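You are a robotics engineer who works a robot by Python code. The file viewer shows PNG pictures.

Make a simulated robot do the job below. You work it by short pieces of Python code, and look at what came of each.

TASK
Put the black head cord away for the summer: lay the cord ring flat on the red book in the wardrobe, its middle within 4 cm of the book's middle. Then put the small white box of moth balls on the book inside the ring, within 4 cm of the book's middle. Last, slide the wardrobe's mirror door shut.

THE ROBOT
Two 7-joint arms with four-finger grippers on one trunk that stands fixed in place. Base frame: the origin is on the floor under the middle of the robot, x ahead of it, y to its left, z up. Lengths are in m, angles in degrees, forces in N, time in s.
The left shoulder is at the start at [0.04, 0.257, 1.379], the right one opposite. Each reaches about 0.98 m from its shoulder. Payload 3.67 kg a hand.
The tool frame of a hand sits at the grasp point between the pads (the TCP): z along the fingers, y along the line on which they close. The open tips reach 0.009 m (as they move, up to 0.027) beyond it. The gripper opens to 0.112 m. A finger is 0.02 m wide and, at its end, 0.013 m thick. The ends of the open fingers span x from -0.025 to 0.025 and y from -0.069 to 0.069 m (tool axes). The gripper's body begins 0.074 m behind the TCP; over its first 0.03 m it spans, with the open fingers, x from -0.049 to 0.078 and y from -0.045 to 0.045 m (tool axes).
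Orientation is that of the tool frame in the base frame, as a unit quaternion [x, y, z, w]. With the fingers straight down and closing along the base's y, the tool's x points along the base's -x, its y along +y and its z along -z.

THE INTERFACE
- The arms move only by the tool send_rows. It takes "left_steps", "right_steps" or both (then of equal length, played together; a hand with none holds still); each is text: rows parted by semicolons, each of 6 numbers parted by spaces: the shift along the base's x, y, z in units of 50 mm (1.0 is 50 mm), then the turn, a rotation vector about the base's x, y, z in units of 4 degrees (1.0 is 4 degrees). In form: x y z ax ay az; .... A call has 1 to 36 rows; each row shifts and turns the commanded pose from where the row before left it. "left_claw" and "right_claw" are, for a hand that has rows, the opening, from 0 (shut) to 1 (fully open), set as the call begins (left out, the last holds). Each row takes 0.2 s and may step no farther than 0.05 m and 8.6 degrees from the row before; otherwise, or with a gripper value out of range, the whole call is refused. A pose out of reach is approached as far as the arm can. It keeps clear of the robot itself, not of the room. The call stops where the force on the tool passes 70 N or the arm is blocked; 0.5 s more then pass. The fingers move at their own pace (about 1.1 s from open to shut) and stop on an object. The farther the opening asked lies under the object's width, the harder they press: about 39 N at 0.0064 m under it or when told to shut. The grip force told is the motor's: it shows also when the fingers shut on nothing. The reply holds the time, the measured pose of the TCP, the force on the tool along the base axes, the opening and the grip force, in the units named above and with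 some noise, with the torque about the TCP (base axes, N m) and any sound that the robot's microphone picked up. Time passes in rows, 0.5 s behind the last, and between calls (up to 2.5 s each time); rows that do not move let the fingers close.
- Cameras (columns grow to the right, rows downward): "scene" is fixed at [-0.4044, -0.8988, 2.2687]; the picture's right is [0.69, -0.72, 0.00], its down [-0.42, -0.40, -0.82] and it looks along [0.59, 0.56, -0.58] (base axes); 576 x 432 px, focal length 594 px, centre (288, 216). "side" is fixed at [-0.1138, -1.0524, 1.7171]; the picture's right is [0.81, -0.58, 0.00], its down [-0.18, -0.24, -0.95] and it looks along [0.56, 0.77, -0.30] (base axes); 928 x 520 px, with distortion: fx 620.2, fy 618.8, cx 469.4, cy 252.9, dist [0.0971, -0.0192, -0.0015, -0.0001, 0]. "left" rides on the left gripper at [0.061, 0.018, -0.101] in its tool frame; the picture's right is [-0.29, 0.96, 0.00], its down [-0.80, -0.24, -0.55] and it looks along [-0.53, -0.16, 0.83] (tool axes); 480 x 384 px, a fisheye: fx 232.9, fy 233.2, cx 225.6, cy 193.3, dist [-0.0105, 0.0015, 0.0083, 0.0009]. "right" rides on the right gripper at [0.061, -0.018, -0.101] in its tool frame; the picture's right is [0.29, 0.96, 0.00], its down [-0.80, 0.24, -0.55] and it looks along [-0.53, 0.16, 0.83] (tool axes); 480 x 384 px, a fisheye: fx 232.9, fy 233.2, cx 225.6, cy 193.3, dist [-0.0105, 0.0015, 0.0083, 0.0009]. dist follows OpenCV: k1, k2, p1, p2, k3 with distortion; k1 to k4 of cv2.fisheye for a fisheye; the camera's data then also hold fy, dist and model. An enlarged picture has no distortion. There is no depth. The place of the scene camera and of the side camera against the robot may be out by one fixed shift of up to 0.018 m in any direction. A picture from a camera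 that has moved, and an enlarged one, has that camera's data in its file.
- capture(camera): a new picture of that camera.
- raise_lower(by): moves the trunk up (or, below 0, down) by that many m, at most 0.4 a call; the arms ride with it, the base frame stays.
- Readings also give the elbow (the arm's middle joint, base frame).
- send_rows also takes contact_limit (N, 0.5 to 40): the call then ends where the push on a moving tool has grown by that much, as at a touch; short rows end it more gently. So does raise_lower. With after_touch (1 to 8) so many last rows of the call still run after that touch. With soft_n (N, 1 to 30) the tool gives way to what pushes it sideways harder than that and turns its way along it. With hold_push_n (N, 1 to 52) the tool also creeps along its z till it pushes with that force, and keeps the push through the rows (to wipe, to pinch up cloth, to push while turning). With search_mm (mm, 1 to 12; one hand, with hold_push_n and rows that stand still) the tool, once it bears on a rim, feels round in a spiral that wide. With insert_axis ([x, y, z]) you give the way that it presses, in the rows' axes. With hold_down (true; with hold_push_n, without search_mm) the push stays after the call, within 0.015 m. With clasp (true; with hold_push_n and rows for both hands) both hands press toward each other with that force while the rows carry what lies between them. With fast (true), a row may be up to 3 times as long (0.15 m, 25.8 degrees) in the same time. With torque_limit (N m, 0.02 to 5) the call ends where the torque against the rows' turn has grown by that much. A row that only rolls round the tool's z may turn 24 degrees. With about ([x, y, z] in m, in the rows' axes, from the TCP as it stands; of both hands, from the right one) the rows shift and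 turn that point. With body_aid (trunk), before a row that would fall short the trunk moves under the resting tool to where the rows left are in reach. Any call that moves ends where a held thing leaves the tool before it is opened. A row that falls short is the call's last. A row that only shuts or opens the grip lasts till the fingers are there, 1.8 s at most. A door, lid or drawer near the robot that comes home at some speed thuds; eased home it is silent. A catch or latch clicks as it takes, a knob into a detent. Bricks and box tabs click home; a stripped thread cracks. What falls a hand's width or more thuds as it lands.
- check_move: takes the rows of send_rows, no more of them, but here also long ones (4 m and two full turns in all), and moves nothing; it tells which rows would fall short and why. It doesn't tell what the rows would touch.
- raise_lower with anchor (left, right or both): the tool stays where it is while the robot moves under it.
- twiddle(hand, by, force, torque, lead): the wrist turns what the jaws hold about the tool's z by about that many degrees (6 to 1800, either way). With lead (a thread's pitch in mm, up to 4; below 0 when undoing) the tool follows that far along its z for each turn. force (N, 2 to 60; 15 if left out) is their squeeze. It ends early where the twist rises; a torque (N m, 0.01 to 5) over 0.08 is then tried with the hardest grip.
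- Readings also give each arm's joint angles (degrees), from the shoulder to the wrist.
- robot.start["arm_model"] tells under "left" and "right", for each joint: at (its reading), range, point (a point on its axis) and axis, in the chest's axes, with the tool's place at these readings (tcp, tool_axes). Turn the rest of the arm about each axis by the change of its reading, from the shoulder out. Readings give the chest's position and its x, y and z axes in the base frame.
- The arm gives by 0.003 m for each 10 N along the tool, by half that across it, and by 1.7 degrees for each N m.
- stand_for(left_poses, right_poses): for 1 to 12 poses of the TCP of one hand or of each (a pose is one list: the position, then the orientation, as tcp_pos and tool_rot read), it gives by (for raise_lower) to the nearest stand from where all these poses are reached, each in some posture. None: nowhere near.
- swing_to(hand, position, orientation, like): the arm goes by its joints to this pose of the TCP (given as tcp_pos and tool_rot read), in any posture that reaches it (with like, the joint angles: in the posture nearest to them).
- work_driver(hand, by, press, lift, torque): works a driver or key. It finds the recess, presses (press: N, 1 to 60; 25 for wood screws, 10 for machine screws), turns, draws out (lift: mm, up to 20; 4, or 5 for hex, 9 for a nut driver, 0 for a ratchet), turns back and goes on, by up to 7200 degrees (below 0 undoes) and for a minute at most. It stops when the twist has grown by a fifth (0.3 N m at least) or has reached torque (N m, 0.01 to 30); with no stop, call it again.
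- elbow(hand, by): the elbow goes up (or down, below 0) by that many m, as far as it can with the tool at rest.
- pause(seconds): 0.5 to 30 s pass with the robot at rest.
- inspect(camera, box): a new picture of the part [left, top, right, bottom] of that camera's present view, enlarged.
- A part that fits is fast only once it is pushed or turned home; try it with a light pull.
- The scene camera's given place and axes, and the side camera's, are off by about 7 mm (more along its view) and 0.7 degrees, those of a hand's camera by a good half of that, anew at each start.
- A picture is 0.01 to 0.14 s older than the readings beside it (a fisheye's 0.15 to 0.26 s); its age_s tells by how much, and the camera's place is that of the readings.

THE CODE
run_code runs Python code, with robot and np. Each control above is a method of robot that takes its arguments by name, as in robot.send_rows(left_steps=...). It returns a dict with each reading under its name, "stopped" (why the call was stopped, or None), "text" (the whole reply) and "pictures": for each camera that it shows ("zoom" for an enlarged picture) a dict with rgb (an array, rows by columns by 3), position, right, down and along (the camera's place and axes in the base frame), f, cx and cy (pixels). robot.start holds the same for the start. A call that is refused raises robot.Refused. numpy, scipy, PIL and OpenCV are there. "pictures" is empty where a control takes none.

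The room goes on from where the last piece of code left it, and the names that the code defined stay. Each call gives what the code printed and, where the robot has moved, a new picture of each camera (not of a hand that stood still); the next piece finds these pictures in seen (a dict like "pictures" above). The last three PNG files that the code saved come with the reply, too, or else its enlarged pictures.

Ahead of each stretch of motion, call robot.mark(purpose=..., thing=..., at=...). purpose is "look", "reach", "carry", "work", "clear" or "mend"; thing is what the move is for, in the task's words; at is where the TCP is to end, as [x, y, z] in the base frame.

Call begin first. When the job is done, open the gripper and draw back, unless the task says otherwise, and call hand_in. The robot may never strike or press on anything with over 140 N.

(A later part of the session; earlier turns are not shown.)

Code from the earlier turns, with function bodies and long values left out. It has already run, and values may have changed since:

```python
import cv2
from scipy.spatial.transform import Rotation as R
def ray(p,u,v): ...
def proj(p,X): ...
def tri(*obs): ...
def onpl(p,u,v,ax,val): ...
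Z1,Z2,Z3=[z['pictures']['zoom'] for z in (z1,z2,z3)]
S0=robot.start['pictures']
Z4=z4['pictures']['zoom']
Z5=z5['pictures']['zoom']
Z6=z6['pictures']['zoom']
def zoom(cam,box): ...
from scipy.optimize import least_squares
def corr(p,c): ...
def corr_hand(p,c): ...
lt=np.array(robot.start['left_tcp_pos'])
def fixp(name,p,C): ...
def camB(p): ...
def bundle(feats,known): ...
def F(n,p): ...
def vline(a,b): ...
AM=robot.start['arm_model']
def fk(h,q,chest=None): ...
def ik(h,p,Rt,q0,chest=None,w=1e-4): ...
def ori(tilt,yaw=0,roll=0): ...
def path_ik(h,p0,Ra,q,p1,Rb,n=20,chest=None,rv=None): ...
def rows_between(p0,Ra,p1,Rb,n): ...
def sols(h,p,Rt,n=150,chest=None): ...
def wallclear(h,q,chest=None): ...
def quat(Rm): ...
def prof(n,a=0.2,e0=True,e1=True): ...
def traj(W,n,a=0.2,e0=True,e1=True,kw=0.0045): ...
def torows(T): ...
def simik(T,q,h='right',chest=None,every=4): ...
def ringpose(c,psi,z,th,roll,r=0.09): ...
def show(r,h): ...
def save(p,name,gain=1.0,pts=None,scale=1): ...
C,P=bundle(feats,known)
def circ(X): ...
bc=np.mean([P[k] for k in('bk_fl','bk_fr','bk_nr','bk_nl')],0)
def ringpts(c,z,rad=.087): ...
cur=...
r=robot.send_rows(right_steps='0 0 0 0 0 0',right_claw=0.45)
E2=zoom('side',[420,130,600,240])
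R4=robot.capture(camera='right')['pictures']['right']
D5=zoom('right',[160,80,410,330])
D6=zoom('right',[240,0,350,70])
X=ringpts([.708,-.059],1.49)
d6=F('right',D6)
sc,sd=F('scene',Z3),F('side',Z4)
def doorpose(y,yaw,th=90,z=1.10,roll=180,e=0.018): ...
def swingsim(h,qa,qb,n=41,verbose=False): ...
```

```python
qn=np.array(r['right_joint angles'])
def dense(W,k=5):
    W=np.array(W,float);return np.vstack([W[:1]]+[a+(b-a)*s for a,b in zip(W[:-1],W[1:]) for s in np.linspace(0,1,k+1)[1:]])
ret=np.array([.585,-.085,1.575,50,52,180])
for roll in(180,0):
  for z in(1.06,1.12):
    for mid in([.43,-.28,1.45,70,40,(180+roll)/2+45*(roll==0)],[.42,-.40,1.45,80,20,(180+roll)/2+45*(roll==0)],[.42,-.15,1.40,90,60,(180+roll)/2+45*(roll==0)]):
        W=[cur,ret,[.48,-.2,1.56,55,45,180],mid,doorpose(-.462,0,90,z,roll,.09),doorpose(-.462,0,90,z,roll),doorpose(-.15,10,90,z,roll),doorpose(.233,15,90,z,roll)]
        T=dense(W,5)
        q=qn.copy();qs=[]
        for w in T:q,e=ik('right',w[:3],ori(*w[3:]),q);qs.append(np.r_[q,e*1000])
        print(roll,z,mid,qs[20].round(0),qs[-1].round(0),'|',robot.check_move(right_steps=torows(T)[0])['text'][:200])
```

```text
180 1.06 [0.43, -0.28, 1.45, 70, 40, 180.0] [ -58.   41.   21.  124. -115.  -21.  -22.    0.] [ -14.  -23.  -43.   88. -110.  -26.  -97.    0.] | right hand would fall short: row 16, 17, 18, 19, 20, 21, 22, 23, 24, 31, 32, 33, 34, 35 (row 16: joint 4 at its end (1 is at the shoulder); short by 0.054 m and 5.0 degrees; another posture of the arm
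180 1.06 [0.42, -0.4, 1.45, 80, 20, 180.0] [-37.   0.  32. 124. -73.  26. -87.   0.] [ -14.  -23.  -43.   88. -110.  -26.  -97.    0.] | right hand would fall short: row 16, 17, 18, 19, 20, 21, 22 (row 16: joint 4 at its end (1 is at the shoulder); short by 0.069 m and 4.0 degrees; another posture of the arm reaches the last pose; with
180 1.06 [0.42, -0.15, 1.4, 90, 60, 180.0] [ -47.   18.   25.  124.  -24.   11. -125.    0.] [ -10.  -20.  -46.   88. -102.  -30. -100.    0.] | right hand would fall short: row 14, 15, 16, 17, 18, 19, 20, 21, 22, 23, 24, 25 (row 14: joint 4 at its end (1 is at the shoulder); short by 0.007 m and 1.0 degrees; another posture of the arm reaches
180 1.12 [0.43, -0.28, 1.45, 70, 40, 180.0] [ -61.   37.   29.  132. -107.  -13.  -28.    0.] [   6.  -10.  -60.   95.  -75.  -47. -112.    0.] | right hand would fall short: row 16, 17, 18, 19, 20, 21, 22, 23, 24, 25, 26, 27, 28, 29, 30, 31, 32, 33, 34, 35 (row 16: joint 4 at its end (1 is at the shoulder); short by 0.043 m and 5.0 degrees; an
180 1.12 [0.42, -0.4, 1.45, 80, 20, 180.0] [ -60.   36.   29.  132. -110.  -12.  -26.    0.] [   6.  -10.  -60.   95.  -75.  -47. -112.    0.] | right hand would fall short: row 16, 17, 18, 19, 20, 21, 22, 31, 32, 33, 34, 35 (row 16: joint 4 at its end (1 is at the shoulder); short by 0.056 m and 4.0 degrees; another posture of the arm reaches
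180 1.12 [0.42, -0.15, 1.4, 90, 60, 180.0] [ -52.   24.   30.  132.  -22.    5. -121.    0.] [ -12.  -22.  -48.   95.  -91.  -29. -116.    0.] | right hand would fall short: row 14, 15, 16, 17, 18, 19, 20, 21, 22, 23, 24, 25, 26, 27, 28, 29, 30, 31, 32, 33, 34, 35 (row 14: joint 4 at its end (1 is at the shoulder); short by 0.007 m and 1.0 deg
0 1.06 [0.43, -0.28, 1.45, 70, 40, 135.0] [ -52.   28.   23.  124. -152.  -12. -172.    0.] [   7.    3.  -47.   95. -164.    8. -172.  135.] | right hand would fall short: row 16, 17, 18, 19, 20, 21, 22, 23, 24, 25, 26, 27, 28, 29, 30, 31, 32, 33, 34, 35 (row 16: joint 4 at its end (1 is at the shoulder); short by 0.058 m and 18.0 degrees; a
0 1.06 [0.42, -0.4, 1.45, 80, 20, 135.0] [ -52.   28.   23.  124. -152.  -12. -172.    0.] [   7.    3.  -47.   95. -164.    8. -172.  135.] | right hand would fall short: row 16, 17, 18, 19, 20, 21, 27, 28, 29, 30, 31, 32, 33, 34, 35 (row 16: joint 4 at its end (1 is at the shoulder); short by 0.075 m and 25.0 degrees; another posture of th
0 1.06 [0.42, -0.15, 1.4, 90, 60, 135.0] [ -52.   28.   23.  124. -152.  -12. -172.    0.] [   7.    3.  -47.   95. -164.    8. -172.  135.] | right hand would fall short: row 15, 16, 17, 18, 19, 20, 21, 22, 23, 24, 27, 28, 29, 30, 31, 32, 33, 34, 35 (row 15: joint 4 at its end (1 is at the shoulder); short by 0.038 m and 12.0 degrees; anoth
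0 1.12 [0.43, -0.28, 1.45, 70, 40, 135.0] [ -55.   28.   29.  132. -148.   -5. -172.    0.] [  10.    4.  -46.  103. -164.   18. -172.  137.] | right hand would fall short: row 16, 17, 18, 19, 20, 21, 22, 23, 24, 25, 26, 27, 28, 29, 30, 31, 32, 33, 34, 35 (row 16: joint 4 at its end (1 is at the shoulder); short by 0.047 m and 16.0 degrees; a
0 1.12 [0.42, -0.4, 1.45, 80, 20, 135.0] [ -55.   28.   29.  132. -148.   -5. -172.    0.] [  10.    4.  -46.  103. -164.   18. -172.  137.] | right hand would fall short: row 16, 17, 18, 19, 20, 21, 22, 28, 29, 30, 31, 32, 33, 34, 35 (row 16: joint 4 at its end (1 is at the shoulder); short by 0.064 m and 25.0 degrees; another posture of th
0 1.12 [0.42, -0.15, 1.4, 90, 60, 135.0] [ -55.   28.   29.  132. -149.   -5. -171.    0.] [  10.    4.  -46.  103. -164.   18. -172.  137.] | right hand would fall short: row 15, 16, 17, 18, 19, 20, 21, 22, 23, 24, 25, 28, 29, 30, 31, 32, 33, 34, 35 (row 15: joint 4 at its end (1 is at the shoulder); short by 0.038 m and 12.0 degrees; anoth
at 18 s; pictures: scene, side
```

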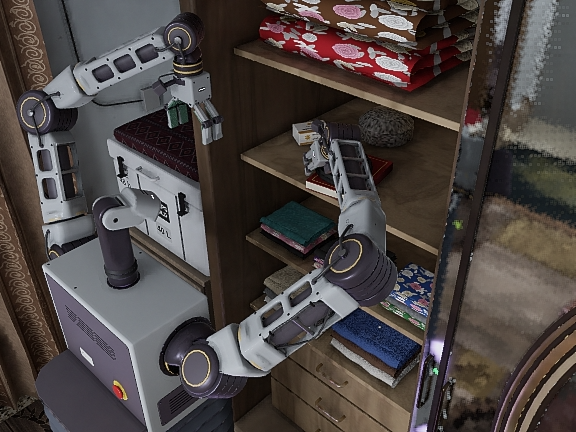

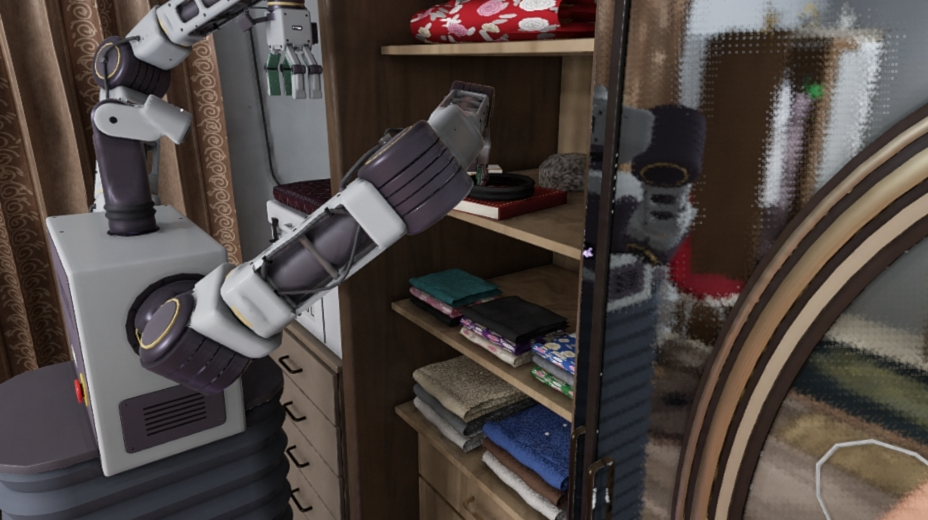

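```python
def dn(W,ks):
    W=np.array(W,float);return np.vstack([W[:1]]+[a+(b-a)*s for a,b,k in zip(W[:-1],W[1:],ks) for s in np.linspace(0,1,k+1)[1:]])
for th,z in((90,1.06),(80,1.06),(70,1.06),(80,1.10)):
    for m1,m2 in(([.50,-.25,1.45,45,50,180],[.47,-.37,1.20,50,35,180]),([.50,-.28,1.47,55,58,180],[.46,-.37,1.22,65,50,180]),([.50,-.25,1.45,35,30,180],[.47,-.37,1.18,35,15,180])):
      for yend in (15,):
        W=[cur,ret,[.53,-.17,1.56,48,52,180],m1,m2,doorpose(-.462,0,th,z,180,.09),doorpose(-.462,0,th,z,180),doorpose(-.15,8,th,z,180),doorpose(.233,yend,th,z,180)]
        T=dn(W,[1,1,3,6,6,2,7,9])
        q=qn.copy();qs=[]
        for w in T:q,e=ik('right',w[:3],ori(*w[3:]),q);qs.append(np.r_[q,e*1000])
        print(th,z,m1,qs[11].round(0),qs[17].round(0),qs[-1].round(0),'|',robot.check_move(right_steps=torows(T)[0])['text'][:180])
```

```text
90 1.06 [0.5, -0.25, 1.45, 45, 50, 180] [-43.  61.  47. 133. -92.  56. -17.   0.] [-37.  -0.  33. 124. -74.  27. -87.   0.] [ -14.  -23.  -43.   88. -110.  -26.  -97.    0.] | every row is in reach
90 1.06 [0.5, -0.28, 1.47, 55, 58, 180] [-43.  57.  46. 126. -65.  54. -50.   0.] [-38.   2.  31. 124. -71.  24. -89.   0.] [ -14.  -23.  -43.   88. -110.  -26.  -97.    0.] | right hand would fall short: row 31 (row 31: the arm would meet the robot's body; short by 0.031 m and 1.0 degrees; another posture of the arm reaches the last pose; with body_aid 
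90 1.06 [0.5, -0.25, 1.45, 35, 30, 180] [ -35.   70.   38.  137. -112.   69.   20.    0.] [ -53.   31.   22.  124. -141.  -13.   -2.    0.] [ -14.  -23.  -43.   88. -110.  -26.  -97.    0.] | right hand would fall short: row 27, 28, 29, 30, 31, 32, 33, 34, 35 (row 27: the arm would meet the robot's body; short by 0.022 m and 0.0 degrees; another posture of the arm reach
80 1.06 [0.5, -0.25, 1.45, 45, 50, 180] [-43.  61.  47. 133. -92.  56. -17.   0.] [ -51.   24.   29.  131. -115.    8.  -29.    0.] [ -12.  -23.  -46.   92.  -79.  -32. -126.    0.] | right hand would fall short: row 26, 27, 28, 29, 30, 31, 32, 33, 34, 35 (row 26: the arm would meet the robot's body; short by 0.041 m and 1.0 degrees; another posture of the arm r
80 1.06 [0.5, -0.28, 1.47, 55, 58, 180] [-43.  57.  46. 126. -65.  54. -50.   0.] [ -47.   19.   30.  131. -107.   14.  -40.    0.] [ -12.  -23.  -46.   92.  -79.  -32. -126.    0.] | right hand would fall short: row 35 (row 35: the arm would meet the robot's body; short by 0.009 m and 0.0 degrees; another posture of the arm reaches the last pose; with body_aid 
80 1.06 [0.5, -0.25, 1.45, 35, 30, 180] [ -35.   70.   38.  137. -112.   69.   20.    0.] [ -54.   29.   28.  131. -138.    4.   -2.    0.] [ -12.  -23.  -46.   92.  -79.  -32. -126.    0.] | right hand would fall short: row 26, 27, 28, 29, 30, 31, 32, 33, 34, 35 (row 26: the arm would meet the robot's body; short by 0.041 m and 1.0 degrees; another posture of the arm r
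70 1.06 [0.5, -0.25, 1.45, 45, 50, 180] [-43.  61.  47. 133. -92.  56. -17.   0.] [ -47.   23.   33.  135. -131.   28.  -10.    0.] [ -20.  -23.  -33.   98. -164.    8.  -42.   87.] | right hand would fall short: row 24, 25, 26, 27, 28, 29, 30, 31, 32, 33, 34, 35 (row 24: the arm would meet the robot's body; short by 0.006 m and 0.0 degrees; another posture of t
70 1.06 [0.5, -0.28, 1.47, 55, 58, 180] [-43.  57.  46. 126. -65.  54. -50.   0.] [ -45.   20.   34.  135. -130.   30.  -15.    0.] [ -20.  -23.  -33.   98. -164.    8.  -42.   87.] | right hand would fall short: row 24, 25, 26, 27, 28, 29, 30, 31, 32, 33, 34, 35 (row 24: the arm would meet the robot's body; short by 0.006 m and 0.0 degrees; another posture of t
70 1.06 [0.5, -0.25, 1.45, 35, 30, 180] [ -35.   70.   38.  137. -112.   69.   20.    0.] [ -52.   30.   33.  135. -139.   22.    2.    0.] [ -20.  -23.  -33.   98. -164.    8.  -42.   87.] | right hand would fall short: row 24, 25, 26, 27, 28, 29, 30, 31, 32, 33, 34, 35 (row 24: the arm would meet the robot's body; short by 0.006 m and 0.0 degrees; another posture of t
80 1.1 [0.5, -0.25, 1.45, 45, 50, 180] [-43.  61.  47. 133. -92.  56. -17.   0.] [ -49.   21.   33.  135. -119.   16.  -24.    0.] [ -20.  -23.  -36.   99. -164.    0.  -45.   72.] | right hand would fall short: row 25, 26, 27, 28, 29, 30, 31, 32, 33, 34, 35 (row 25: the arm would meet the robot's body; short by 0.021 m and 1.0 degrees; another posture of the a
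80 1.1 [0.5, -0.28, 1.47, 55, 58, 180] [-43.  57.  46. 126. -65.  54. -50.   0.] [ -46.   17.   34.  135. -115.   20.  -30.    0.] [ -20.  -23.  -36.   99. -164.    0.  -45.   72.] | right hand would fall short: row 25, 26, 27, 28, 29, 30, 31, 32, 33, 34, 35 (row 25: the arm would meet the robot's body; short by 0.016 m and 0.0 degrees; another posture of the a
80 1.1 [0.5, -0.25, 1.45, 35, 30, 180] [ -35.   70.   38.  137. -112.   69.   20.    0.] [ -54.   28.   33.  135. -135.   10.   -3.    0.] [ -20.  -23.  -36.   99. -164.    0.  -45.   72.] | right hand would fall short: row 25, 26, 27, 28, 29, 30, 31, 32, 33, 34, 35 (row 25: the arm would meet the robot's body; short by 0.015 m and 0.0 degrees; another posture of the a
at 18 s; pictures: scene, side
```

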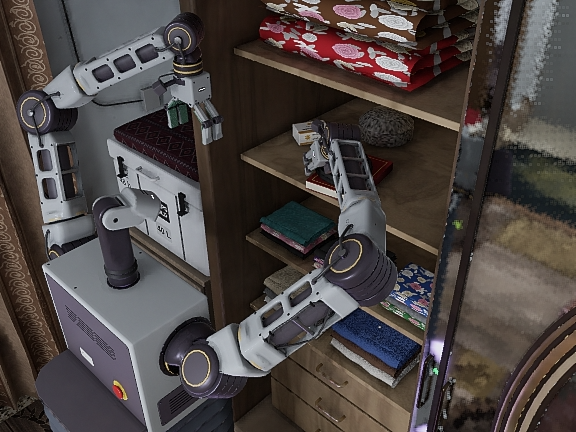

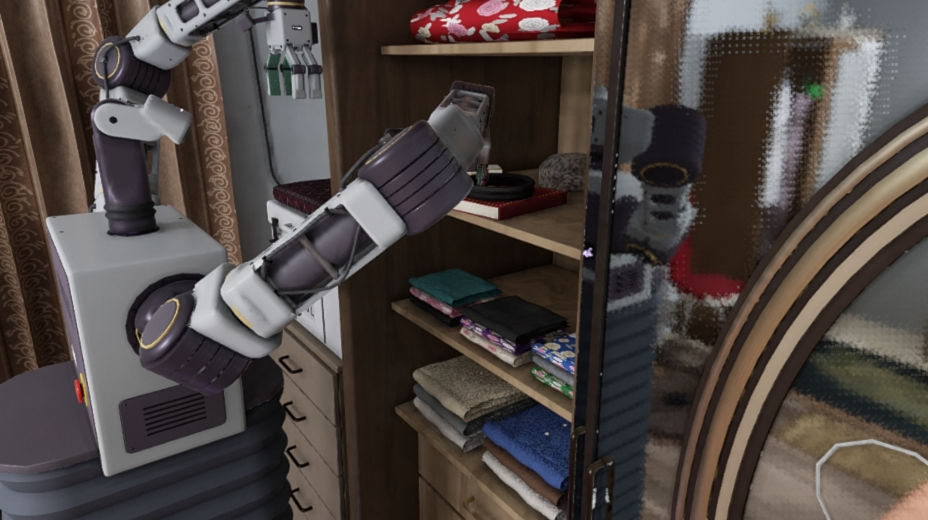

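```python
pg=doorpose(-.462,0,90,1.06,180,.09)
W=[cur,[.621,-.036,1.542,47,57,180],[.58,-.095,1.565,47,55,180],[.53,-.18,1.54,46,52,180],[.50,-.26,1.43,45,50,180],[.47,-.37,1.20,52,35,180],pg]
T=traj(W,28,a=.22);rows,mx=torows(T);print(mx,robot.check_move(right_steps=rows)['text'])
q=simik(T,qn,every=2)
T2=np.vstack([T,dn([pg,doorpose(-.462,0,90,1.06),doorpose(-.15,8,90,1.06),doorpose(.233,15,90,1.06)],[1,3,4])[1:]])
print(robot.check_move(right_steps=torows(T2)[0])['text'])
```

```text
[np.float64(0.04235909954869673), np.float64(7.587877508396664)] every row is in reach
0 [  0.636  -0.013   1.502  47.     58.    180.   ] q [-44. 147.  65.  87. -43.  50. -14.] e 0.0 elb [ 0.265 -0.425  1.594] wr [ 0.55  -0.151  1.654]
2 [  0.631  -0.021   1.522  47.     57.618 180.   ] q [-42. 146.  66.  87. -42.  52. -13.] e 0.0 elb [ 0.258 -0.428  1.598] wr [ 0.544 -0.158  1.673]
4 [  0.609  -0.053   1.553  47.     56.376 180.   ] q [-38. 142.  66.  89. -42.  56. -12.] e 0.0 elb [ 0.233 -0.45   1.603] wr [ 0.519 -0.188  1.704]
6 [  0.567  -0.115   1.563  46.899  54.285 180.   ] q [-32. 132.  64.  97. -44.  59. -10.] e 0.0 elb [ 0.189 -0.5    1.588] wr [ 0.473 -0.246  1.714]
8 [  0.53   -0.18    1.54   46.004  52.008 180.   ] q [-27. 120.  62. 106. -48.  63.  -8.] e 0.0 elb [ 0.147 -0.547  1.55 ] wr [ 0.432 -0.305  1.694]
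10 [  0.511  -0.228   1.486  45.286  50.941 180.   ] q [-26. 109.  58. 114. -54.  64.  -9.] e 0.0 elb [ 0.117 -0.581  1.496] wr [ 0.411 -0.35   1.641]
12 [  0.498  -0.268   1.416  45.037  49.587 180.   ] q [-27.  97.  55. 122. -62.  65. -10.] e 0.0 elb [ 0.089 -0.603  1.431] wr [ 0.396 -0.387  1.572]
14 [  0.488  -0.303   1.344  46.089  46.459 180.   ] q [-31.  84.  52. 127. -72.  64. -12.] e 0.0 elb [ 0.053 -0.609  1.361] wr [ 0.378 -0.419  1.498]
16 [  0.48   -0.335   1.272  48.317  41.783 180.   ] q [-37.  72.  49. 131. -82.  61. -14.] e 0.0 elb [ 0.007 -0.599  1.298] wr [ 0.357 -0.445  1.419]
18 [  0.472  -0.365   1.21   51.354  36.146 180.   ] q [-42.  61.  47. 133. -90.  55. -18.] e 0.0 elb [-0.042 -0.577  1.255] wr [ 0.332 -0.467  1.348]
20 [  0.462  -0.392   1.162  56.318  29.435 180.   ] q [-47.  51.  44. 134. -97.  47. -22.] e 0.0 elb [-0.09  -0.545  1.223] wr [ 0.301 -0.483  1.285]
22 [  0.45   -0.418   1.119  65.413  20.71  180.   ] q [ -49.   39.   39.  133. -100.   34.  -29.] e 0.0 elb [-0.138 -0.496  1.191] wr [ 0.262 -0.49   1.212]
24 [  0.439  -0.441   1.086  76.9    10.878 180.   ] q [-48.  26.  32. 130. -93.  21. -49.] e 0.0 elb [-0.17  -0.429  1.154] wr [ 0.227 -0.482  1.136]
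26 [  0.43   -0.457   1.066  86.386   3.    180.   ] q [-40.   8.  31. 126. -78.  23. -77.] e 0.0 elb [-0.162 -0.32   1.098] wr [ 0.209 -0.468  1.08 ]
28 [  0.427  -0.462   1.06   90.      0.    180.   ] q [-37.   0.  32. 124. -74.  26. -87.] e 0.0 elb [-0.149 -0.276  1.082] wr [ 0.205 -0.462  1.06 ]
right hand would fall short: row 35 (row 35: the arm would meet the robot's body; short by 0.047 m and 1.0 degrees; another posture of the arm reaches the last pose; with body_aid the robot looks for a place from which the rows are in reach)
at 18 s; pictures: scene, side
```

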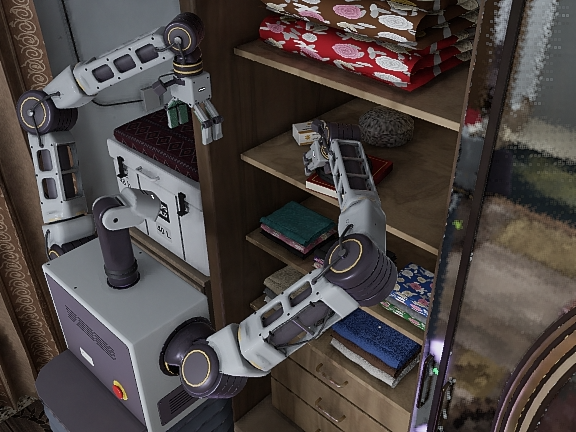

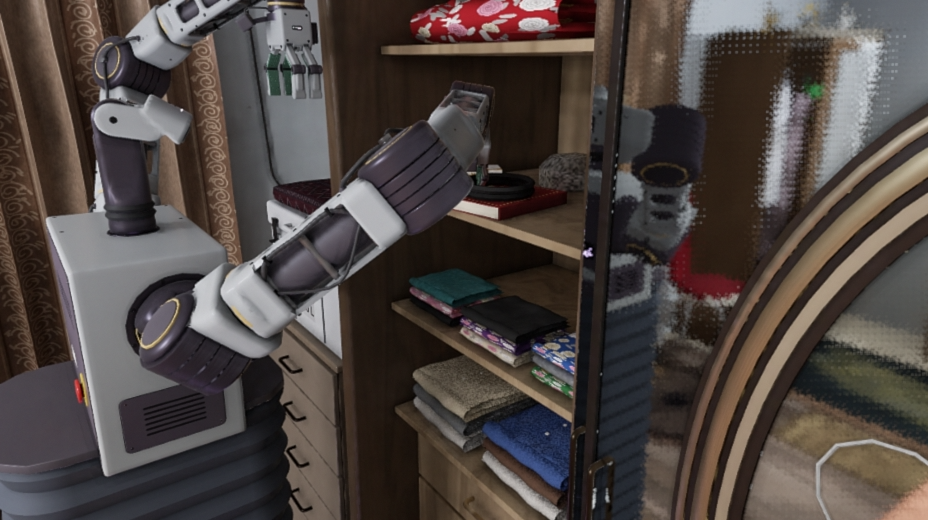

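```python
X=np.array([[-.17,-.43,1.15],[-.09,-.545,1.22],[.05,-.61,1.36],[-.24,-.45,1.1],[-.15,-.3,1.08],[0.05,-.68,1.36],[-.1,-.62,1.15]])
print(proj(Z6,X),proj(S0['right'],X),proj(S0['left'],X),proj(S0['scene'],X),proj(S0['side'],X),sep='\n')
save(Z6,'z6.png',1.4,scale=2,pts=proj(Z6,X));save(S0['left'],'l0.png',1.4,scale=2,pts=proj(S0['left'],X))
```

```text
[[ 307.991 -173.217]
 [ 168.23  -201.664]
 [ -45.517 -198.108]
 [ 309.201 -239.773]
 [ 400.948   -9.739]
 [-175.086 -270.764]
 [ 154.012 -148.834]]
[[ 179.318 -104.707]
 [ 115.093  -96.569]
 [  33.972  -64.798]
 [ 183.404 -114.331]
 [ 228.478  -76.042]
 [   8.772  -60.143]
 [ 102.015  -84.925]]
[[ 15.688  15.822]
 [-11.785  56.862]
 [-38.531 115.639]
 [ 17.433   3.856]
 [ 57.581  -0.243]
 [-45.158 125.434]
 [ -7.355  63.389]]
[[187.536 572.956]
 [264.667 566.974]
 [353.097 488.389]
 [165.567 626.491]
 [157.688 533.334]
 [388.728 518.184]
 [293.105 624.93 ]]
[[ 33.522 675.628]
 [143.884 657.599]
 [323.076 489.522]
 [-58.151 788.56 ]
 [ 61.304 625.586]
 [359.413 538.874]
 [156.691 811.141]]
at 18 s; pictures: z6.png, l0.png
```

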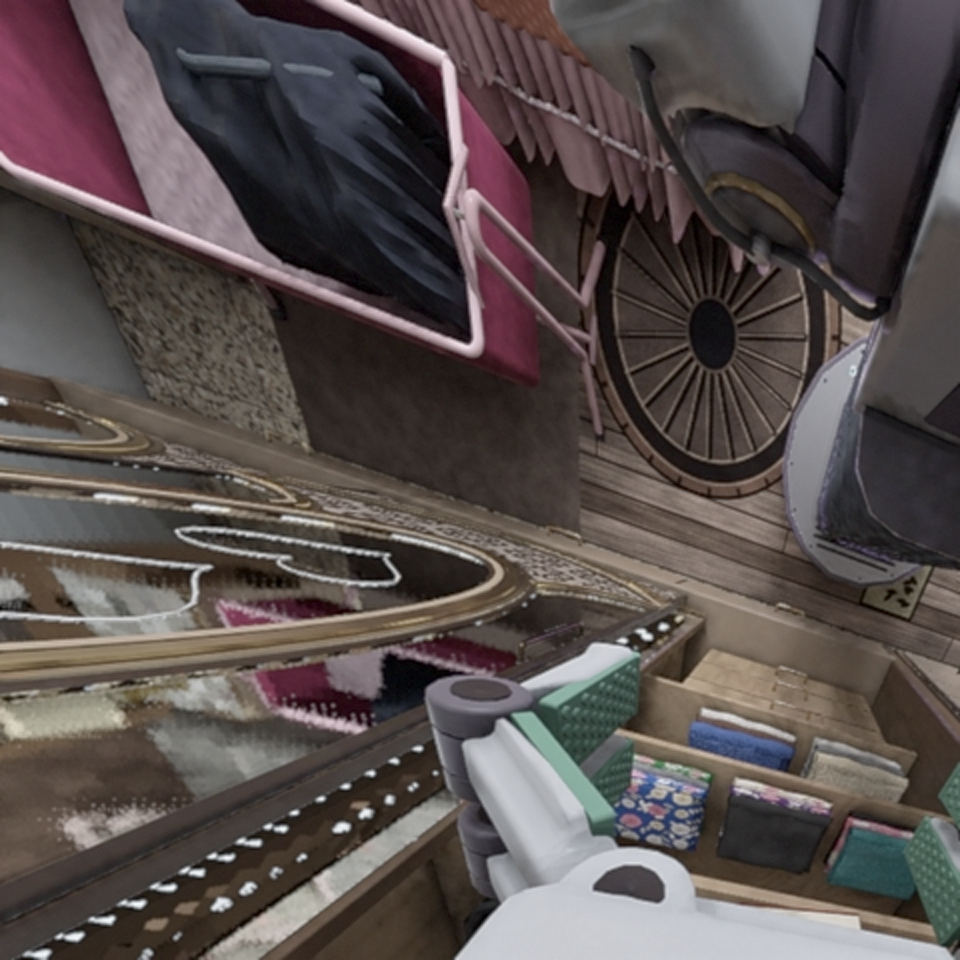

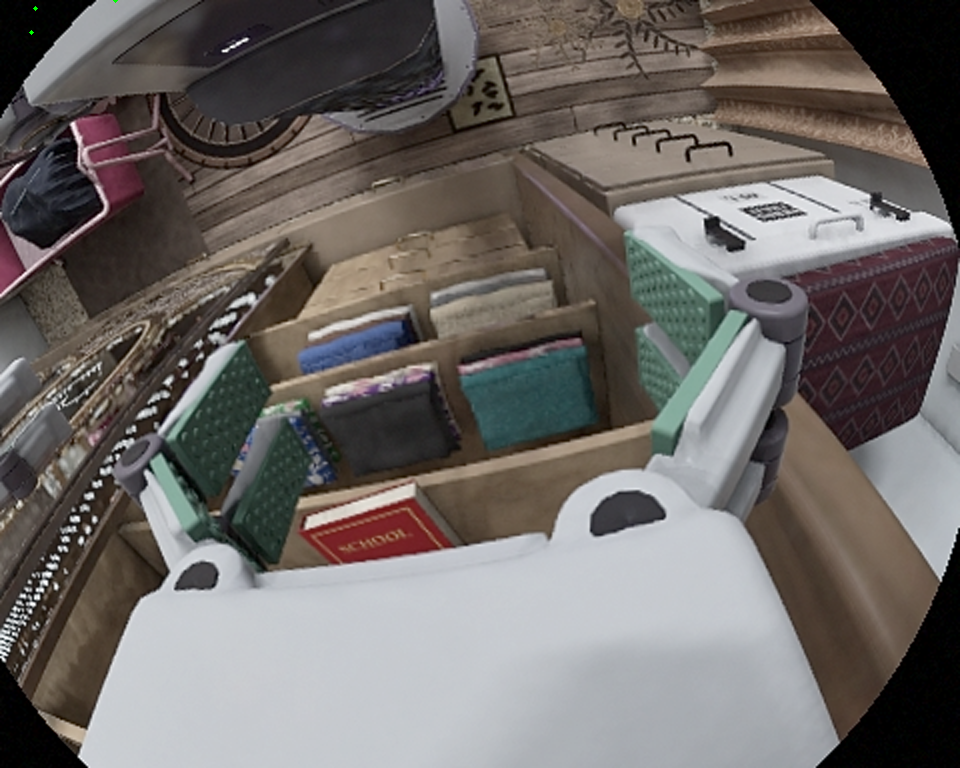

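```python
z6=F('right',Z6);l0=F('left',S0['left'])
print(tri((z6,476/2,352/2),(l0,104/2,212/2)),tri((z6,446/2,55/2),(l0,75/2,122/2)),tri((z6,468/2,200/2),(l0,88/2,155/2)),tri((z6,600/2,435/2),(l0,192/2,180/2)))
print('bed hem',onpl(z6,735/2,268/2,2,0.02),onpl(z6,520/2,175/2,2,0.02))
for z in(.3,.5,.7):print('bed edge',onpl(z6,560/2,60/2,2,z),onpl(z6,480/2,5/2,2,z))
```

```text
(array([ 0.116, -0.902,  0.622]), [0.0006, 0.0006]) (array([-0.226, -0.939,  0.548]), [0.0125, 0.0125]) (array([-0.088, -0.923,  0.561]), [0.0035, 0.0035]) (array([ 0.136, -0.877,  0.104]), [0.0015, 0.0015])
bed hem [-0.345 -0.546  0.02 ] [-0.329 -1.121  0.02 ]
bed edge [-0.401 -0.879  0.3  ] [-0.414 -1.025  0.3  ]
bed edge [-0.311 -0.784  0.5  ] [-0.323 -0.909  0.5  ]
bed edge [-0.222 -0.689  0.7  ] [-0.231 -0.794  0.7  ]
at 18 s; pictures: none, as the robot has not moved
```

```python
robot.mark(purpose='clear',thing='black head cord',at=pg[:3].tolist())
r=robot.send_rows(right_steps=rows);show(r,'right');curR=pg.copy();rR=r
R5=robot.capture(camera='right')['pictures']['right']
E2=zoom('side',[420,130,600,240]);E3=zoom('scene',[280,110,420,220])
```

```text
{'stopped': None, 'clock': 23.9, 'right_tcp_pos': [0.4259, -0.462, 1.0615], 'right_tool_rot': [0.706, -0.001, 0.708, 0.0], 'right_wrist_force': [0.2, 0.4, 0.2], 'right_ft_torque': [-0.01, 0.01, 0.03], 'right_finger_gap': 0.05, 'right_grasp_force': 0.1, 'right_joint angles': [-37.6, 0.4, 32.1, 123.5, -71.0, 26.1, -89.6], 'right_elbow': [-0.1557, -0.2763, 1.0849], "right joints allow a turn about the tool's z of": [360.0, -80.0], 'chest position': [0.0026, -0.0007, 1.3832]}
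["right joints allow a turn about the tool's z of: [360.0, -80.0]"]
at 24 s; pictures: scene, right, side, 146_zoom.png, 147_zoom.png
```

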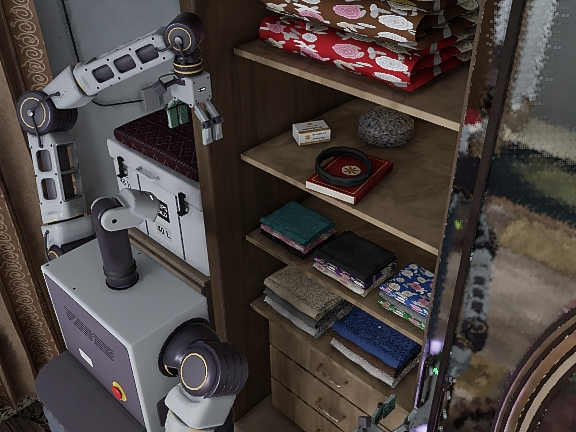

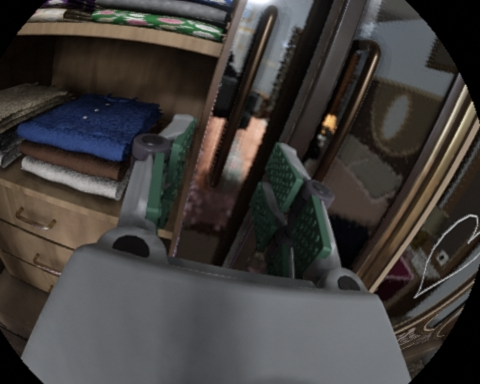

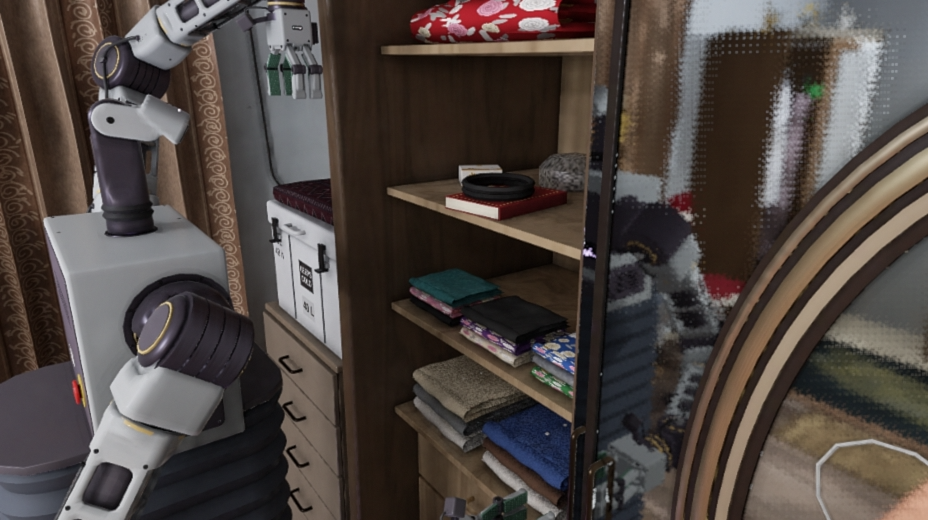

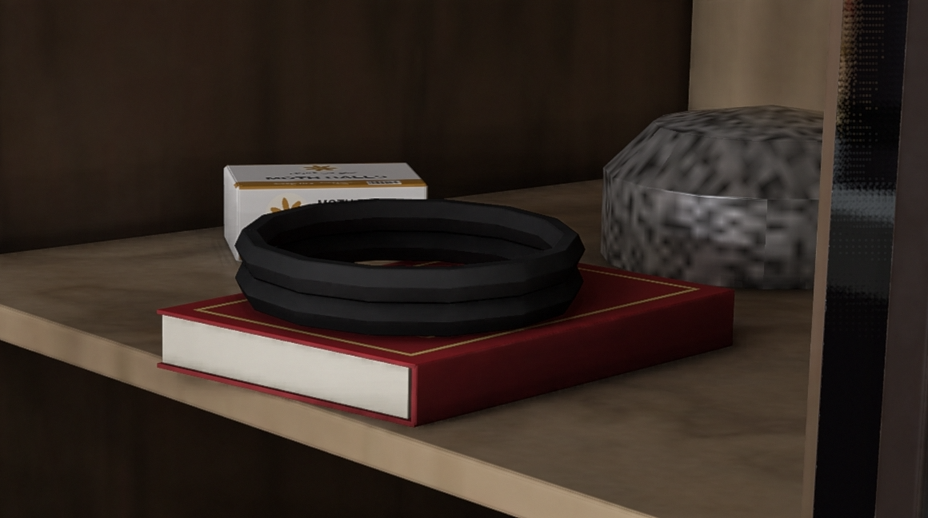

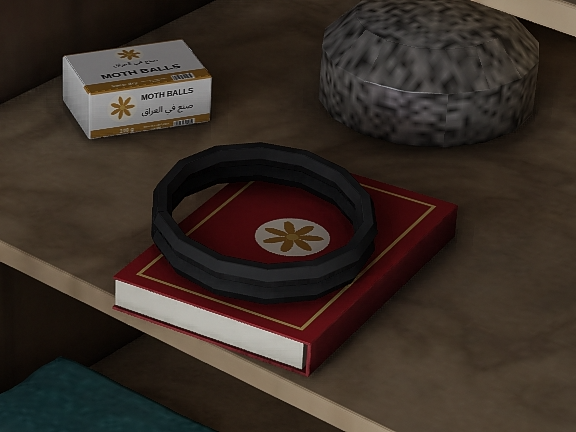

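```python
E5=zoom('scene',[308,138,380,196]);save(E5,'e5.png',2.0,scale=2)
d5=F('right',D5)
top=np.array([onpl(d5,u/2,v/2,2,1.49) for u,v in[(197,360),(270,262),(366,196),(470,196),(563,232),(638,316),(683,432),(688,560),(655,690),(178,530)]]);print(top)
e3=F('scene',E3)
print([onpl(e3,u,v,2,1.4615) for u,v in[(113,279),(311,343),(457,205)]],[P[k] for k in('bk_nl','bk_nr','bk_fr')])
```

```text
[[ 0.634  0.002  1.49 ]
 [ 0.66   0.02   1.49 ]
 [ 0.693  0.031  1.49 ]
 [ 0.724  0.024  1.49 ]
 [ 0.749  0.007  1.49 ]
 [ 0.76  -0.022  1.49 ]
 [ 0.757 -0.057  1.49 ]
 [ 0.741 -0.087  1.49 ]
 [ 0.715 -0.11   1.49 ]
 [ 0.617 -0.034  1.49 ]]
[array([ 0.588, -0.003,  1.462]), array([ 0.616, -0.15 ,  1.462]), array([ 0.825, -0.116,  1.462])] [array([ 0.59 , -0.002,  1.462]), array([ 0.614, -0.152,  1.461]), array([ 0.826, -0.116,  1.462])]
at 24 s; pictures: e5.png
```

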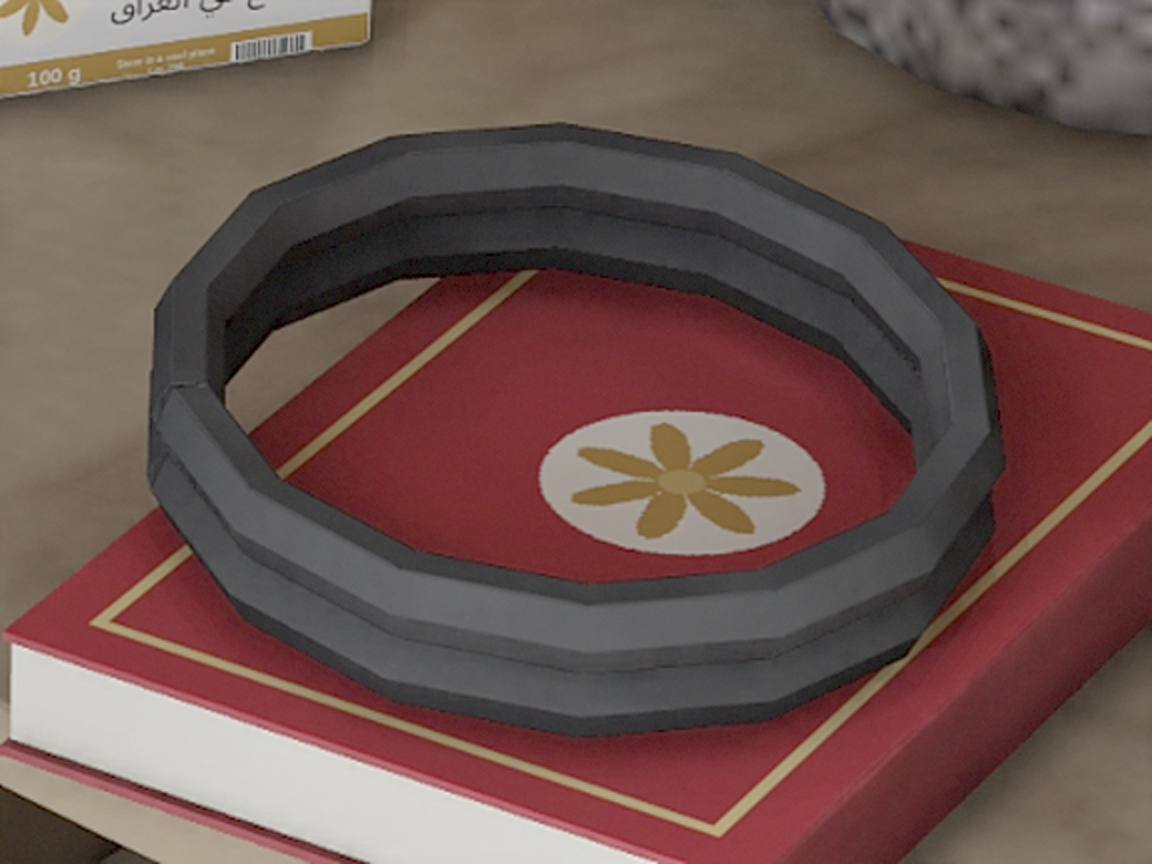

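```python
e5=F('scene',E5)
uv=[(172,386),(175,292),(268,205),(400,155),(563,141),(722,168),(852,232),(940,316),(978,418),(922,522),(778,590),(590,602),(405,587),(255,490)]
X=np.array([onpl(e5,u/2,v/2,2,1.4905) for u,v in uv]);print(X,X.mean(0))
el=cv2.fitEllipse((X[:,:2]*1000).astype(np.float32));print(el)
print(tri((e5,172/2,386/2),(d5,197/2,360/2)))
uv=[(270,332),(395,278),(555,268),(712,296),(838,358),(910,440)]
Xi=np.array([onpl(e5,u/2,v/2,2,1.466) for u,v in uv]);print(Xi)
ringc=np.array(el[0])/1000;print(ringc,np.linalg.norm(ringc-bc[:2]))
```

```text
[[ 0.638  0.001  1.49 ]
 [ 0.664  0.023  1.49 ]
 [ 0.7    0.032  1.49 ]
 [ 0.731  0.026  1.49 ]
 [ 0.756  0.007  1.49 ]
 [ 0.767 -0.021  1.49 ]
 [ 0.764 -0.054  1.49 ]
 [ 0.75  -0.085  1.49 ]
 [ 0.725 -0.112  1.49 ]
 [ 0.69  -0.127  1.49 ]
 [ 0.655 -0.122  1.49 ]
 [ 0.63  -0.101  1.49 ]
 [ 0.613 -0.074  1.49 ]
 [ 0.62  -0.034  1.49 ]] [ 0.693 -0.046  1.491]
((690.961669921875, -46.937652587890625), (142.75390625, 168.7965545654297), 142.27342224121094)
(array([ 0.634, -0.   ,  1.492]), [0.0014, 0.0014])
[[ 0.697  0.028  1.466]
 [ 0.729  0.024  1.466]
 [ 0.752  0.005  1.466]
 [ 0.763 -0.024  1.466]
 [ 0.76  -0.056  1.466]
 [ 0.746 -0.084  1.466]]
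[ 0.691 -0.047] 0.020736520212374633
at 24 s; pictures: none, as the robot has not moved
```

```python
ql=np.array(rR['left_joint angles']) if 'left_joint angles' in rR else np.array(AM['left']['at']);print(ql,rR.get('left_tcp_pos'))
def boxdist(p,lo,hi):return np.linalg.norm(np.maximum(np.maximum(np.array(lo)-p,p-np.array(hi)),0),axis=-1)
OBS={'panel':([.45,.267,0],[1.1,.29,2.3]),'upper':([.60,-.5,1.737],[1.1,.267,2.1]),'shelf':([.60,-.5,1.415],[1.1,.267,1.436]),'ring':([.585,-.15,1.436],[.83,.045,1.493]),'cooler':([.48,.29,0],[1.1,.9,1.45]),'door':([.46,-1.5,0],[.57,-.43,2.3])}
def spheres(h,q,gap=.112):
    t,Rt,pts=fk(h,q);S=[]
    for x in(-.015,.015):
        for y in(-gap/2-.005,gap/2+.005):
            for z in(.005,-.04):S.append((t+Rt@[x,y,z],.012))
    for y in(-.015,.015):
        for z in(-.095,-.12):S.append((t+Rt@[0,y,z],.035))
    S.append((t+Rt@[.066,.018 if h=='left' else -.018,-.108],.02));S.append((t+Rt@[-.032,0,-.09],.022));S.append((t+Rt@[0,0,-.165],.04))
    S.append((pts[5],.048))
    for s in np.linspace(0,1,7):S.append((pts[4]+(pts[5]-pts[4])*s,.05-.01*s))
    S.append((pts[3],.068))
    return np.array([s[0] for s in S]),np.array([s[1] for s in S])
def clear(h,q,gap=.112,obs=None):
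    c,rad=spheres(h,q,gap);return {k:round(float((boxdist(c,*v)-rad).min()),3) for k,v in OBS.items() if obs is None or k in obs}
def ikq3(h,p,Rt,q0,j,val):
    rg=np.array(AM[h]['range']);q0=np.clip(np.array(q0,float),rg[:,0]+.01,rg[:,1]-.01)
    def rs(q):
        a,b,_=fk(h,q);return np.r_[a-p,0.2*R.from_matrix(b@Rt.T).as_rotvec(),0.01*(q[j]-val)]
    s=least_squares(rs,q0,bounds=(rg[:,0],rg[:,1]));return s.x,np.linalg.norm(s.fun)
res=[]
for x in(.52,.60,.68):
  for y in(.05,.13):
    for z in(1.55,1.62):
      for th in(55,75,95):
        for yaw in(-25,-5):
          qb,e=ikq3('left',np.array([x,y,z]),ori(th,yaw,0),[45,-15,0,110,0,-80,0],1,-16)
          if e>1e-3:continue
          d=swingsim('left',ql,qb,n=21)
          cl=min(min(clear('left',ql+(qb-ql)*s).values()) for s in np.linspace(0,1,21))
          res.append((d[0],cl,d[2],x,y,z,th,yaw,qb.round(0)))
res.sort(key=lambda a:a[0])
for a in res[:25]:print(a)
```

```text
[ 168.9   27.3 -116.    83.4  -24.   114.7 -125.4] [0.3329, 0.1124, 1.6726]
(np.float64(0.405), -0.012, np.float64(1.387), 0.68, 0.13, 1.55, 95, -25, array([ 47., -16.,   4., 114.,  18., -71., -19.]))
(np.float64(0.408), -0.012, np.float64(1.281), 0.68, 0.05, 1.55, 95, -25, array([ 46., -16.,  -7., 111.,  10., -66.,  -9.]))
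(np.float64(0.413), -0.012, np.float64(1.358), 0.68, 0.13, 1.55, 95, -5, array([ 45., -16.,  -7., 115., -12., -66.,  -2.]))
(np.float64(0.414), -0.004, np.float64(1.351), 0.6, 0.13, 1.55, 95, -25, array([ 42., -16.,   1., 128.,  16., -79., -14.]))
(np.float64(0.418), -0.012, np.float64(1.397), 0.68, 0.13, 1.62, 95, -25, array([ 58., -16.,   5., 108.,  15., -76., -16.]))
(np.float64(0.419), -0.012, np.float64(1.288), 0.68, 0.05, 1.62, 95, -25, array([ 57., -16.,  -5., 106.,   9., -71.,  -6.]))
(np.float64(0.421), -0.003, np.float64(1.251), 0.6, 0.05, 1.55, 95, -25, array([ 41., -16., -11., 125.,   6., -74.,  -5.]))
(np.float64(0.422), -0.012, np.float64(1.363), 0.68, 0.13, 1.62, 95, -5, array([ 56., -16.,  -6., 110., -12., -72.,  -2.]))
(np.float64(0.425), -0.012, np.float64(1.323), 0.68, 0.05, 1.55, 75, -25, array([ 59., -16.,  -5., 104.,   7., -90.,  -6.]))
(np.float64(0.425), -0.012, np.float64(1.442), 0.68, 0.13, 1.55, 75, -25, array([ 60., -16.,   5., 107.,  10., -95., -15.]))
(np.float64(0.426), -0.004, np.float64(1.359), 0.6, 0.13, 1.62, 95, -25, array([ 55., -16.,   2., 122.,  14., -85., -11.]))
(np.float64(0.426), -0.008, np.float64(1.258), 0.68, 0.05, 1.55, 95, -5, array([ 46., -16., -17., 110., -20., -66.,   9.]))
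(np.float64(0.426), -0.012, np.float64(1.4), 0.68, 0.13, 1.55, 75, -5, array([ 58., -16.,  -5., 108., -12., -91.,  -1.]))
(np.float64(0.427), -0.004, np.float64(1.323), 0.52, 0.13, 1.55, 95, -25, array([ 39., -16.,  -3., 140.,  13., -88., -10.]))
(np.float64(0.427), -0.003, np.float64(1.342), 0.6, 0.13, 1.55, 95, -5, array([ 40., -16., -12., 129., -14., -75.,  -2.]))
(np.float64(0.429), 0.003, np.float64(1.254), 0.6, 0.05, 1.62, 95, -25, array([ 54., -16.,  -9., 119.,   7., -80.,  -2.]))
(np.float64(0.43), -0.012, np.float64(1.257), 0.68, 0.05, 1.62, 95, -5, array([ 58., -16., -16., 105., -18., -71.,  10.]))
(np.float64(0.431), -0.002, np.float64(1.397), 0.6, 0.13, 1.55, 75, -25, array([  56.,  -16.,    2.,  120.,   10., -104.,  -11.]))
(np.float64(0.432), 0.005, np.float64(1.278), 0.6, 0.05, 1.55, 75, -25, array([ 55., -16.,  -9., 118.,   6., -99.,  -2.]))
(np.float64(0.432), 0.003, np.float64(1.343), 0.6, 0.13, 1.62, 95, -5, array([ 53., -16., -10., 123., -13., -82.,  -1.]))
(np.float64(0.433), -0.012, np.float64(1.285), 0.68, 0.05, 1.55, 75, -5, array([ 59., -16., -15., 103., -14., -91.,   9.]))
(np.float64(0.435), 0.004, np.float64(1.371), 0.6, 0.13, 1.55, 75, -5, array([  55.,  -16.,   -9.,  121.,  -14., -102.,   -1.]))
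(np.float64(0.438), -0.004, np.float64(1.229), 0.52, 0.05, 1.55, 95, -25, array([ 38., -16., -17., 137.,   2., -83.,  -2.]))
(np.float64(0.438), 0.003, np.float64(1.33), 0.52, 0.13, 1.62, 95, -25, array([ 54., -16.,  -1., 134.,  12., -95.,  -7.]))
(np.float64(0.44), 0.004, np.float64(1.36), 0.52, 0.13, 1.55, 75, -25, array([  55.,  -16.,   -1.,  132.,    9., -114.,   -7.]))
at 24 s; pictures: none, as the robot has not moved
```

```python
curL=np.r_[lt,0,0,0]
def mn(h,T,q):
    qs=[]
    for w in T:
        q,e=ik(h,w[:3],ori(*w[3:]),q);qs.append(np.r_[q,e])
    return np.array(qs)
ends=[]
for P2 in ([.62,.12,1.56,70,-12,0],[.62,.10,1.56,85,-15,0],[.68,.12,1.55,65,-12,0]):
    P2=np.array(P2);qb,e=ikq3('left',P2[:3],ori(*P2[3:]),[45,-15,0,110,0,-80,0],1,-16);ends.append((P2,qb));print(P2,qb.round(0),e)
    qs=mn('left',dn([P2,[.80,.172,1.514,47,-10,0],[.812,.176,1.472,47,-10,0]],[8,2]),qb)
    print('  ',qs[-1].round(0),fk('left',qs[-1][:7])[2][3],clear('left',qs[-3][:7]),clear('left',qs[-1][:7]))
res=[]
import itertools,time
t0=time.time()
for x,y,z,th,yaw in itertools.product((.50,.57),(-.08,.03),(1.52,1.62),(70,95),(-55,-30)):
    P1=np.array([x,y,z,th,yaw,0.])
    qs=mn('left',dn([curL,P1],[8]),ql)
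    if qs[:,7].max()>2e-3:continue
    qa=qs[-1,:7]
    for i,(P2,qb) in enumerate(ends):
        d=swingsim('left',qa,qb,n=21)
        S=np.linspace(0,1,15)
        cl=min(min(clear('left',qa+(qb-qa)*s,.09).values()) for s in S)
        sink=min(P1[2],P2[2])-min(fk('left',qa+(qb-qa)*s)[0][2] for s in S)
        res.append((float(d[0]),cl,round(sink,3),float(d[2]),P1,i,qa.round(0)))
res.sort(key=lambda a:a[0]);print(time.time()-t0)
for a in res[:25]:print(a)
```

```text
[  0.62   0.12   1.56  70.   -12.     0.  ] [  60.  -16.   -5.  114.   -5. -105.   -3.] 1.60980686992628e-08
   [ 76.  -9.   4.  68.  -2. -96.  -7.   0.] [0.386 0.206 1.324] {'panel': 0.016, 'upper': 0.024, 'shelf': 0.048, 'ring': 0.056, 'cooler': 0.041, 'door': 0.566} {'panel': 0.012, 'upper': 0.066, 'shelf': 0.01, 'ring': 0.057, 'cooler': 0.038, 'door': 0.572}
[  0.62   0.1    1.56  85.   -15.     0.  ] [ 50. -16.  -8. 121.  -3. -88.  -4.] 4.9919801833127536e-12
   [ 76.  -8.   3.  68.  -1. -96.  -6.   0.] [0.386 0.21  1.324] {'panel': 0.015, 'upper': 0.024, 'shelf': 0.048, 'ring': 0.056, 'cooler': 0.038, 'door': 0.566} {'panel': 0.012, 'upper': 0.066, 'shelf': 0.01, 'ring': 0.057, 'cooler': 0.035, 'door': 0.573}
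[  0.68   0.12   1.55  65.   -12.     0.  ] [  64.  -16.   -2.  102.   -5. -102.   -5.] 9.81818540492948e-14
   [ 76.  -9.   5.  68.  -3. -96.  -7.   0.] [0.385 0.202 1.324] {'panel': 0.016, 'upper': 0.024, 'shelf': 0.049, 'ring': 0.056, 'cooler': 0.043, 'door': 0.566} {'panel': 0.012, 'upper': 0.066, 'shelf': 0.01, 'ring': 0.057, 'cooler': 0.041, 'door': 0.569}
20.66617250442505
(0.3, -0.006, np.float64(-0.0), 0.847, array([  0.57,   0.03,   1.62,  70.  , -55.  ,   0.  ]), 1, array([ 123.,   49.,  -84.,  103.,  -68.,   44., -172.]))
(0.303, -0.004, np.float64(-0.0), 0.939, array([  0.5 ,   0.03,   1.62,  95.  , -55.  ,   0.  ]), 1, array([ 134.,   62., -101.,  126., -117.,   11., -121.]))
(0.308, -0.008, np.float64(-0.0), 0.858, array([  0.57,   0.03,   1.62,  95.  , -55.  ,   0.  ]), 1, array([ 134.,   55., -107.,  115., -100.,    4., -140.]))
(0.316, -0.01, np.float64(-0.0), 1.031, array([  0.5 ,  -0.08,   1.62,  70.  , -55.  ,   0.  ]), 1, array([ 150.,   37., -109.,  108.,  -63.,   28., -156.]))
(0.318, -0.011, np.float64(-0.0), 0.966, array([  0.57,  -0.08,   1.62,  70.  , -55.  ,   0.  ]), 1, array([ 141.,   33., -107.,   98.,  -59.,   29., -167.]))
(0.322, -0.008, np.float64(-0.0), 1.063, array([  0.5 ,  -0.08,   1.62,  95.  , -55.  ,   0.  ]), 1, array([ 125.,   45.,  -92.,  121., -143.,   23.,  -96.]))
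(0.322, -0.01, np.float64(-0.0), 0.951, array([  0.5 ,   0.03,   1.62,  70.  , -55.  ,   0.  ]), 1, array([ 148.,   53., -107.,  113.,  -56.,   35., -171.]))
(0.322, -0.008, np.float64(-0.0), 0.977, array([  0.57,  -0.08,   1.62,  95.  , -55.  ,   0.  ]), 1, array([ 119.,   41.,  -90.,  110., -138.,   17., -107.]))
(0.324, -0.011, np.float64(0.0), 0.92, array([  0.57,   0.03,   1.62,  70.  , -55.  ,   0.  ]), 0, array([ 123.,   49.,  -84.,  103.,  -68.,   44., -172.]))
(0.327, -0.012, np.float64(0.0), 0.97, array([  0.57,   0.03,   1.62,  70.  , -55.  ,   0.  ]), 2, array([ 123.,   49.,  -84.,  103.,  -68.,   44., -172.]))
(0.331, -0.01, np.float64(0.0), 0.932, array([  0.57,   0.03,   1.62,  95.  , -55.  ,   0.  ]), 0, array([ 134.,   55., -107.,  115., -100.,    4., -140.]))
(0.332, -0.01, np.float64(0.0), 1.025, array([  0.5 ,   0.03,   1.62,  95.  , -55.  ,   0.  ]), 0, array([ 134.,   62., -101.,  126., -117.,   11., -121.]))
(0.334, -0.008, np.float64(0.0), 1.014, array([  0.57,  -0.08,   1.62,  70.  , -55.  ,   0.  ]), 0, array([ 141.,   33., -107.,   98.,  -59.,   29., -167.]))
(0.334, -0.012, np.float64(0.0), 0.989, array([  0.57,   0.03,   1.62,  95.  , -55.  ,   0.  ]), 2, array([ 134.,   55., -107.,  115., -100.,    4., -140.]))
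(0.335, -0.012, np.float64(0.0), 1.058, array([  0.57,  -0.08,   1.62,  70.  , -55.  ,   0.  ]), 2, array([ 141.,   33., -107.,   98.,  -59.,   29., -167.]))
(0.337, -0.008, np.float64(0.0), 1.086, array([  0.5 ,  -0.08,   1.62,  70.  , -55.  ,   0.  ]), 0, array([ 150.,   37., -109.,  108.,  -63.,   28., -156.]))
(0.337, -0.01, np.float64(-0.0), 0.875, array([  0.57,   0.03,   1.52,  95.  , -55.  ,   0.  ]), 1, array([ 105.,   60.,  -88.,  122., -140.,    9., -117.]))
(0.339, 0.007, np.float64(-0.0), 0.967, array([  0.5 ,   0.03,   1.52,  95.  , -55.  ,   0.  ]), 1, array([ 110.,   67.,  -90.,  134., -151.,   13., -102.]))
(0.339, -0.011, np.float64(0.0), 1.007, array([  0.5 ,   0.03,   1.62,  70.  , -55.  ,   0.  ]), 0, array([ 148.,   53., -107.,  113.,  -56.,   35., -171.]))
(0.339, -0.012, np.float64(0.0), 1.088, array([  0.5 ,   0.03,   1.62,  95.  , -55.  ,   0.  ]), 2, array([ 134.,   62., -101.,  126., -117.,   11., -121.]))
(0.343, -0.012, np.float64(0.0), 1.143, array([  0.5 ,  -0.08,   1.62,  70.  , -55.  ,   0.  ]), 2, array([ 150.,   37., -109.,  108.,  -63.,   28., -156.]))
(0.347, -0.012, np.float64(0.0), 1.068, array([  0.5 ,   0.03,   1.62,  70.  , -55.  ,   0.  ]), 2, array([ 148.,   53., -107.,  113.,  -56.,   35., -171.]))
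(0.36, -0.01, np.float64(0.0), 1.065, array([  0.57,  -0.08,   1.62,  95.  , -55.  ,   0.  ]), 0, array([ 119.,   41.,  -90.,  110., -138.,   17., -107.]))
(0.36, -0.012, np.float64(0.0), 1.107, array([  0.57,  -0.08,   1.62,  95.  , -55.  ,   0.  ]), 2, array([ 119.,   41.,  -90.,  110., -138.,   17., -107.]))
(0.362, -0.011, np.float64(0.0), 1.15, array([  0.5 ,  -0.08,   1.62,  95.  , -55.  ,   0.  ]), 0, array([ 125.,   45.,  -92.,  121., -143.,   23.,  -96.]))
at 24 s; pictures: none, as the robot has not moved
```

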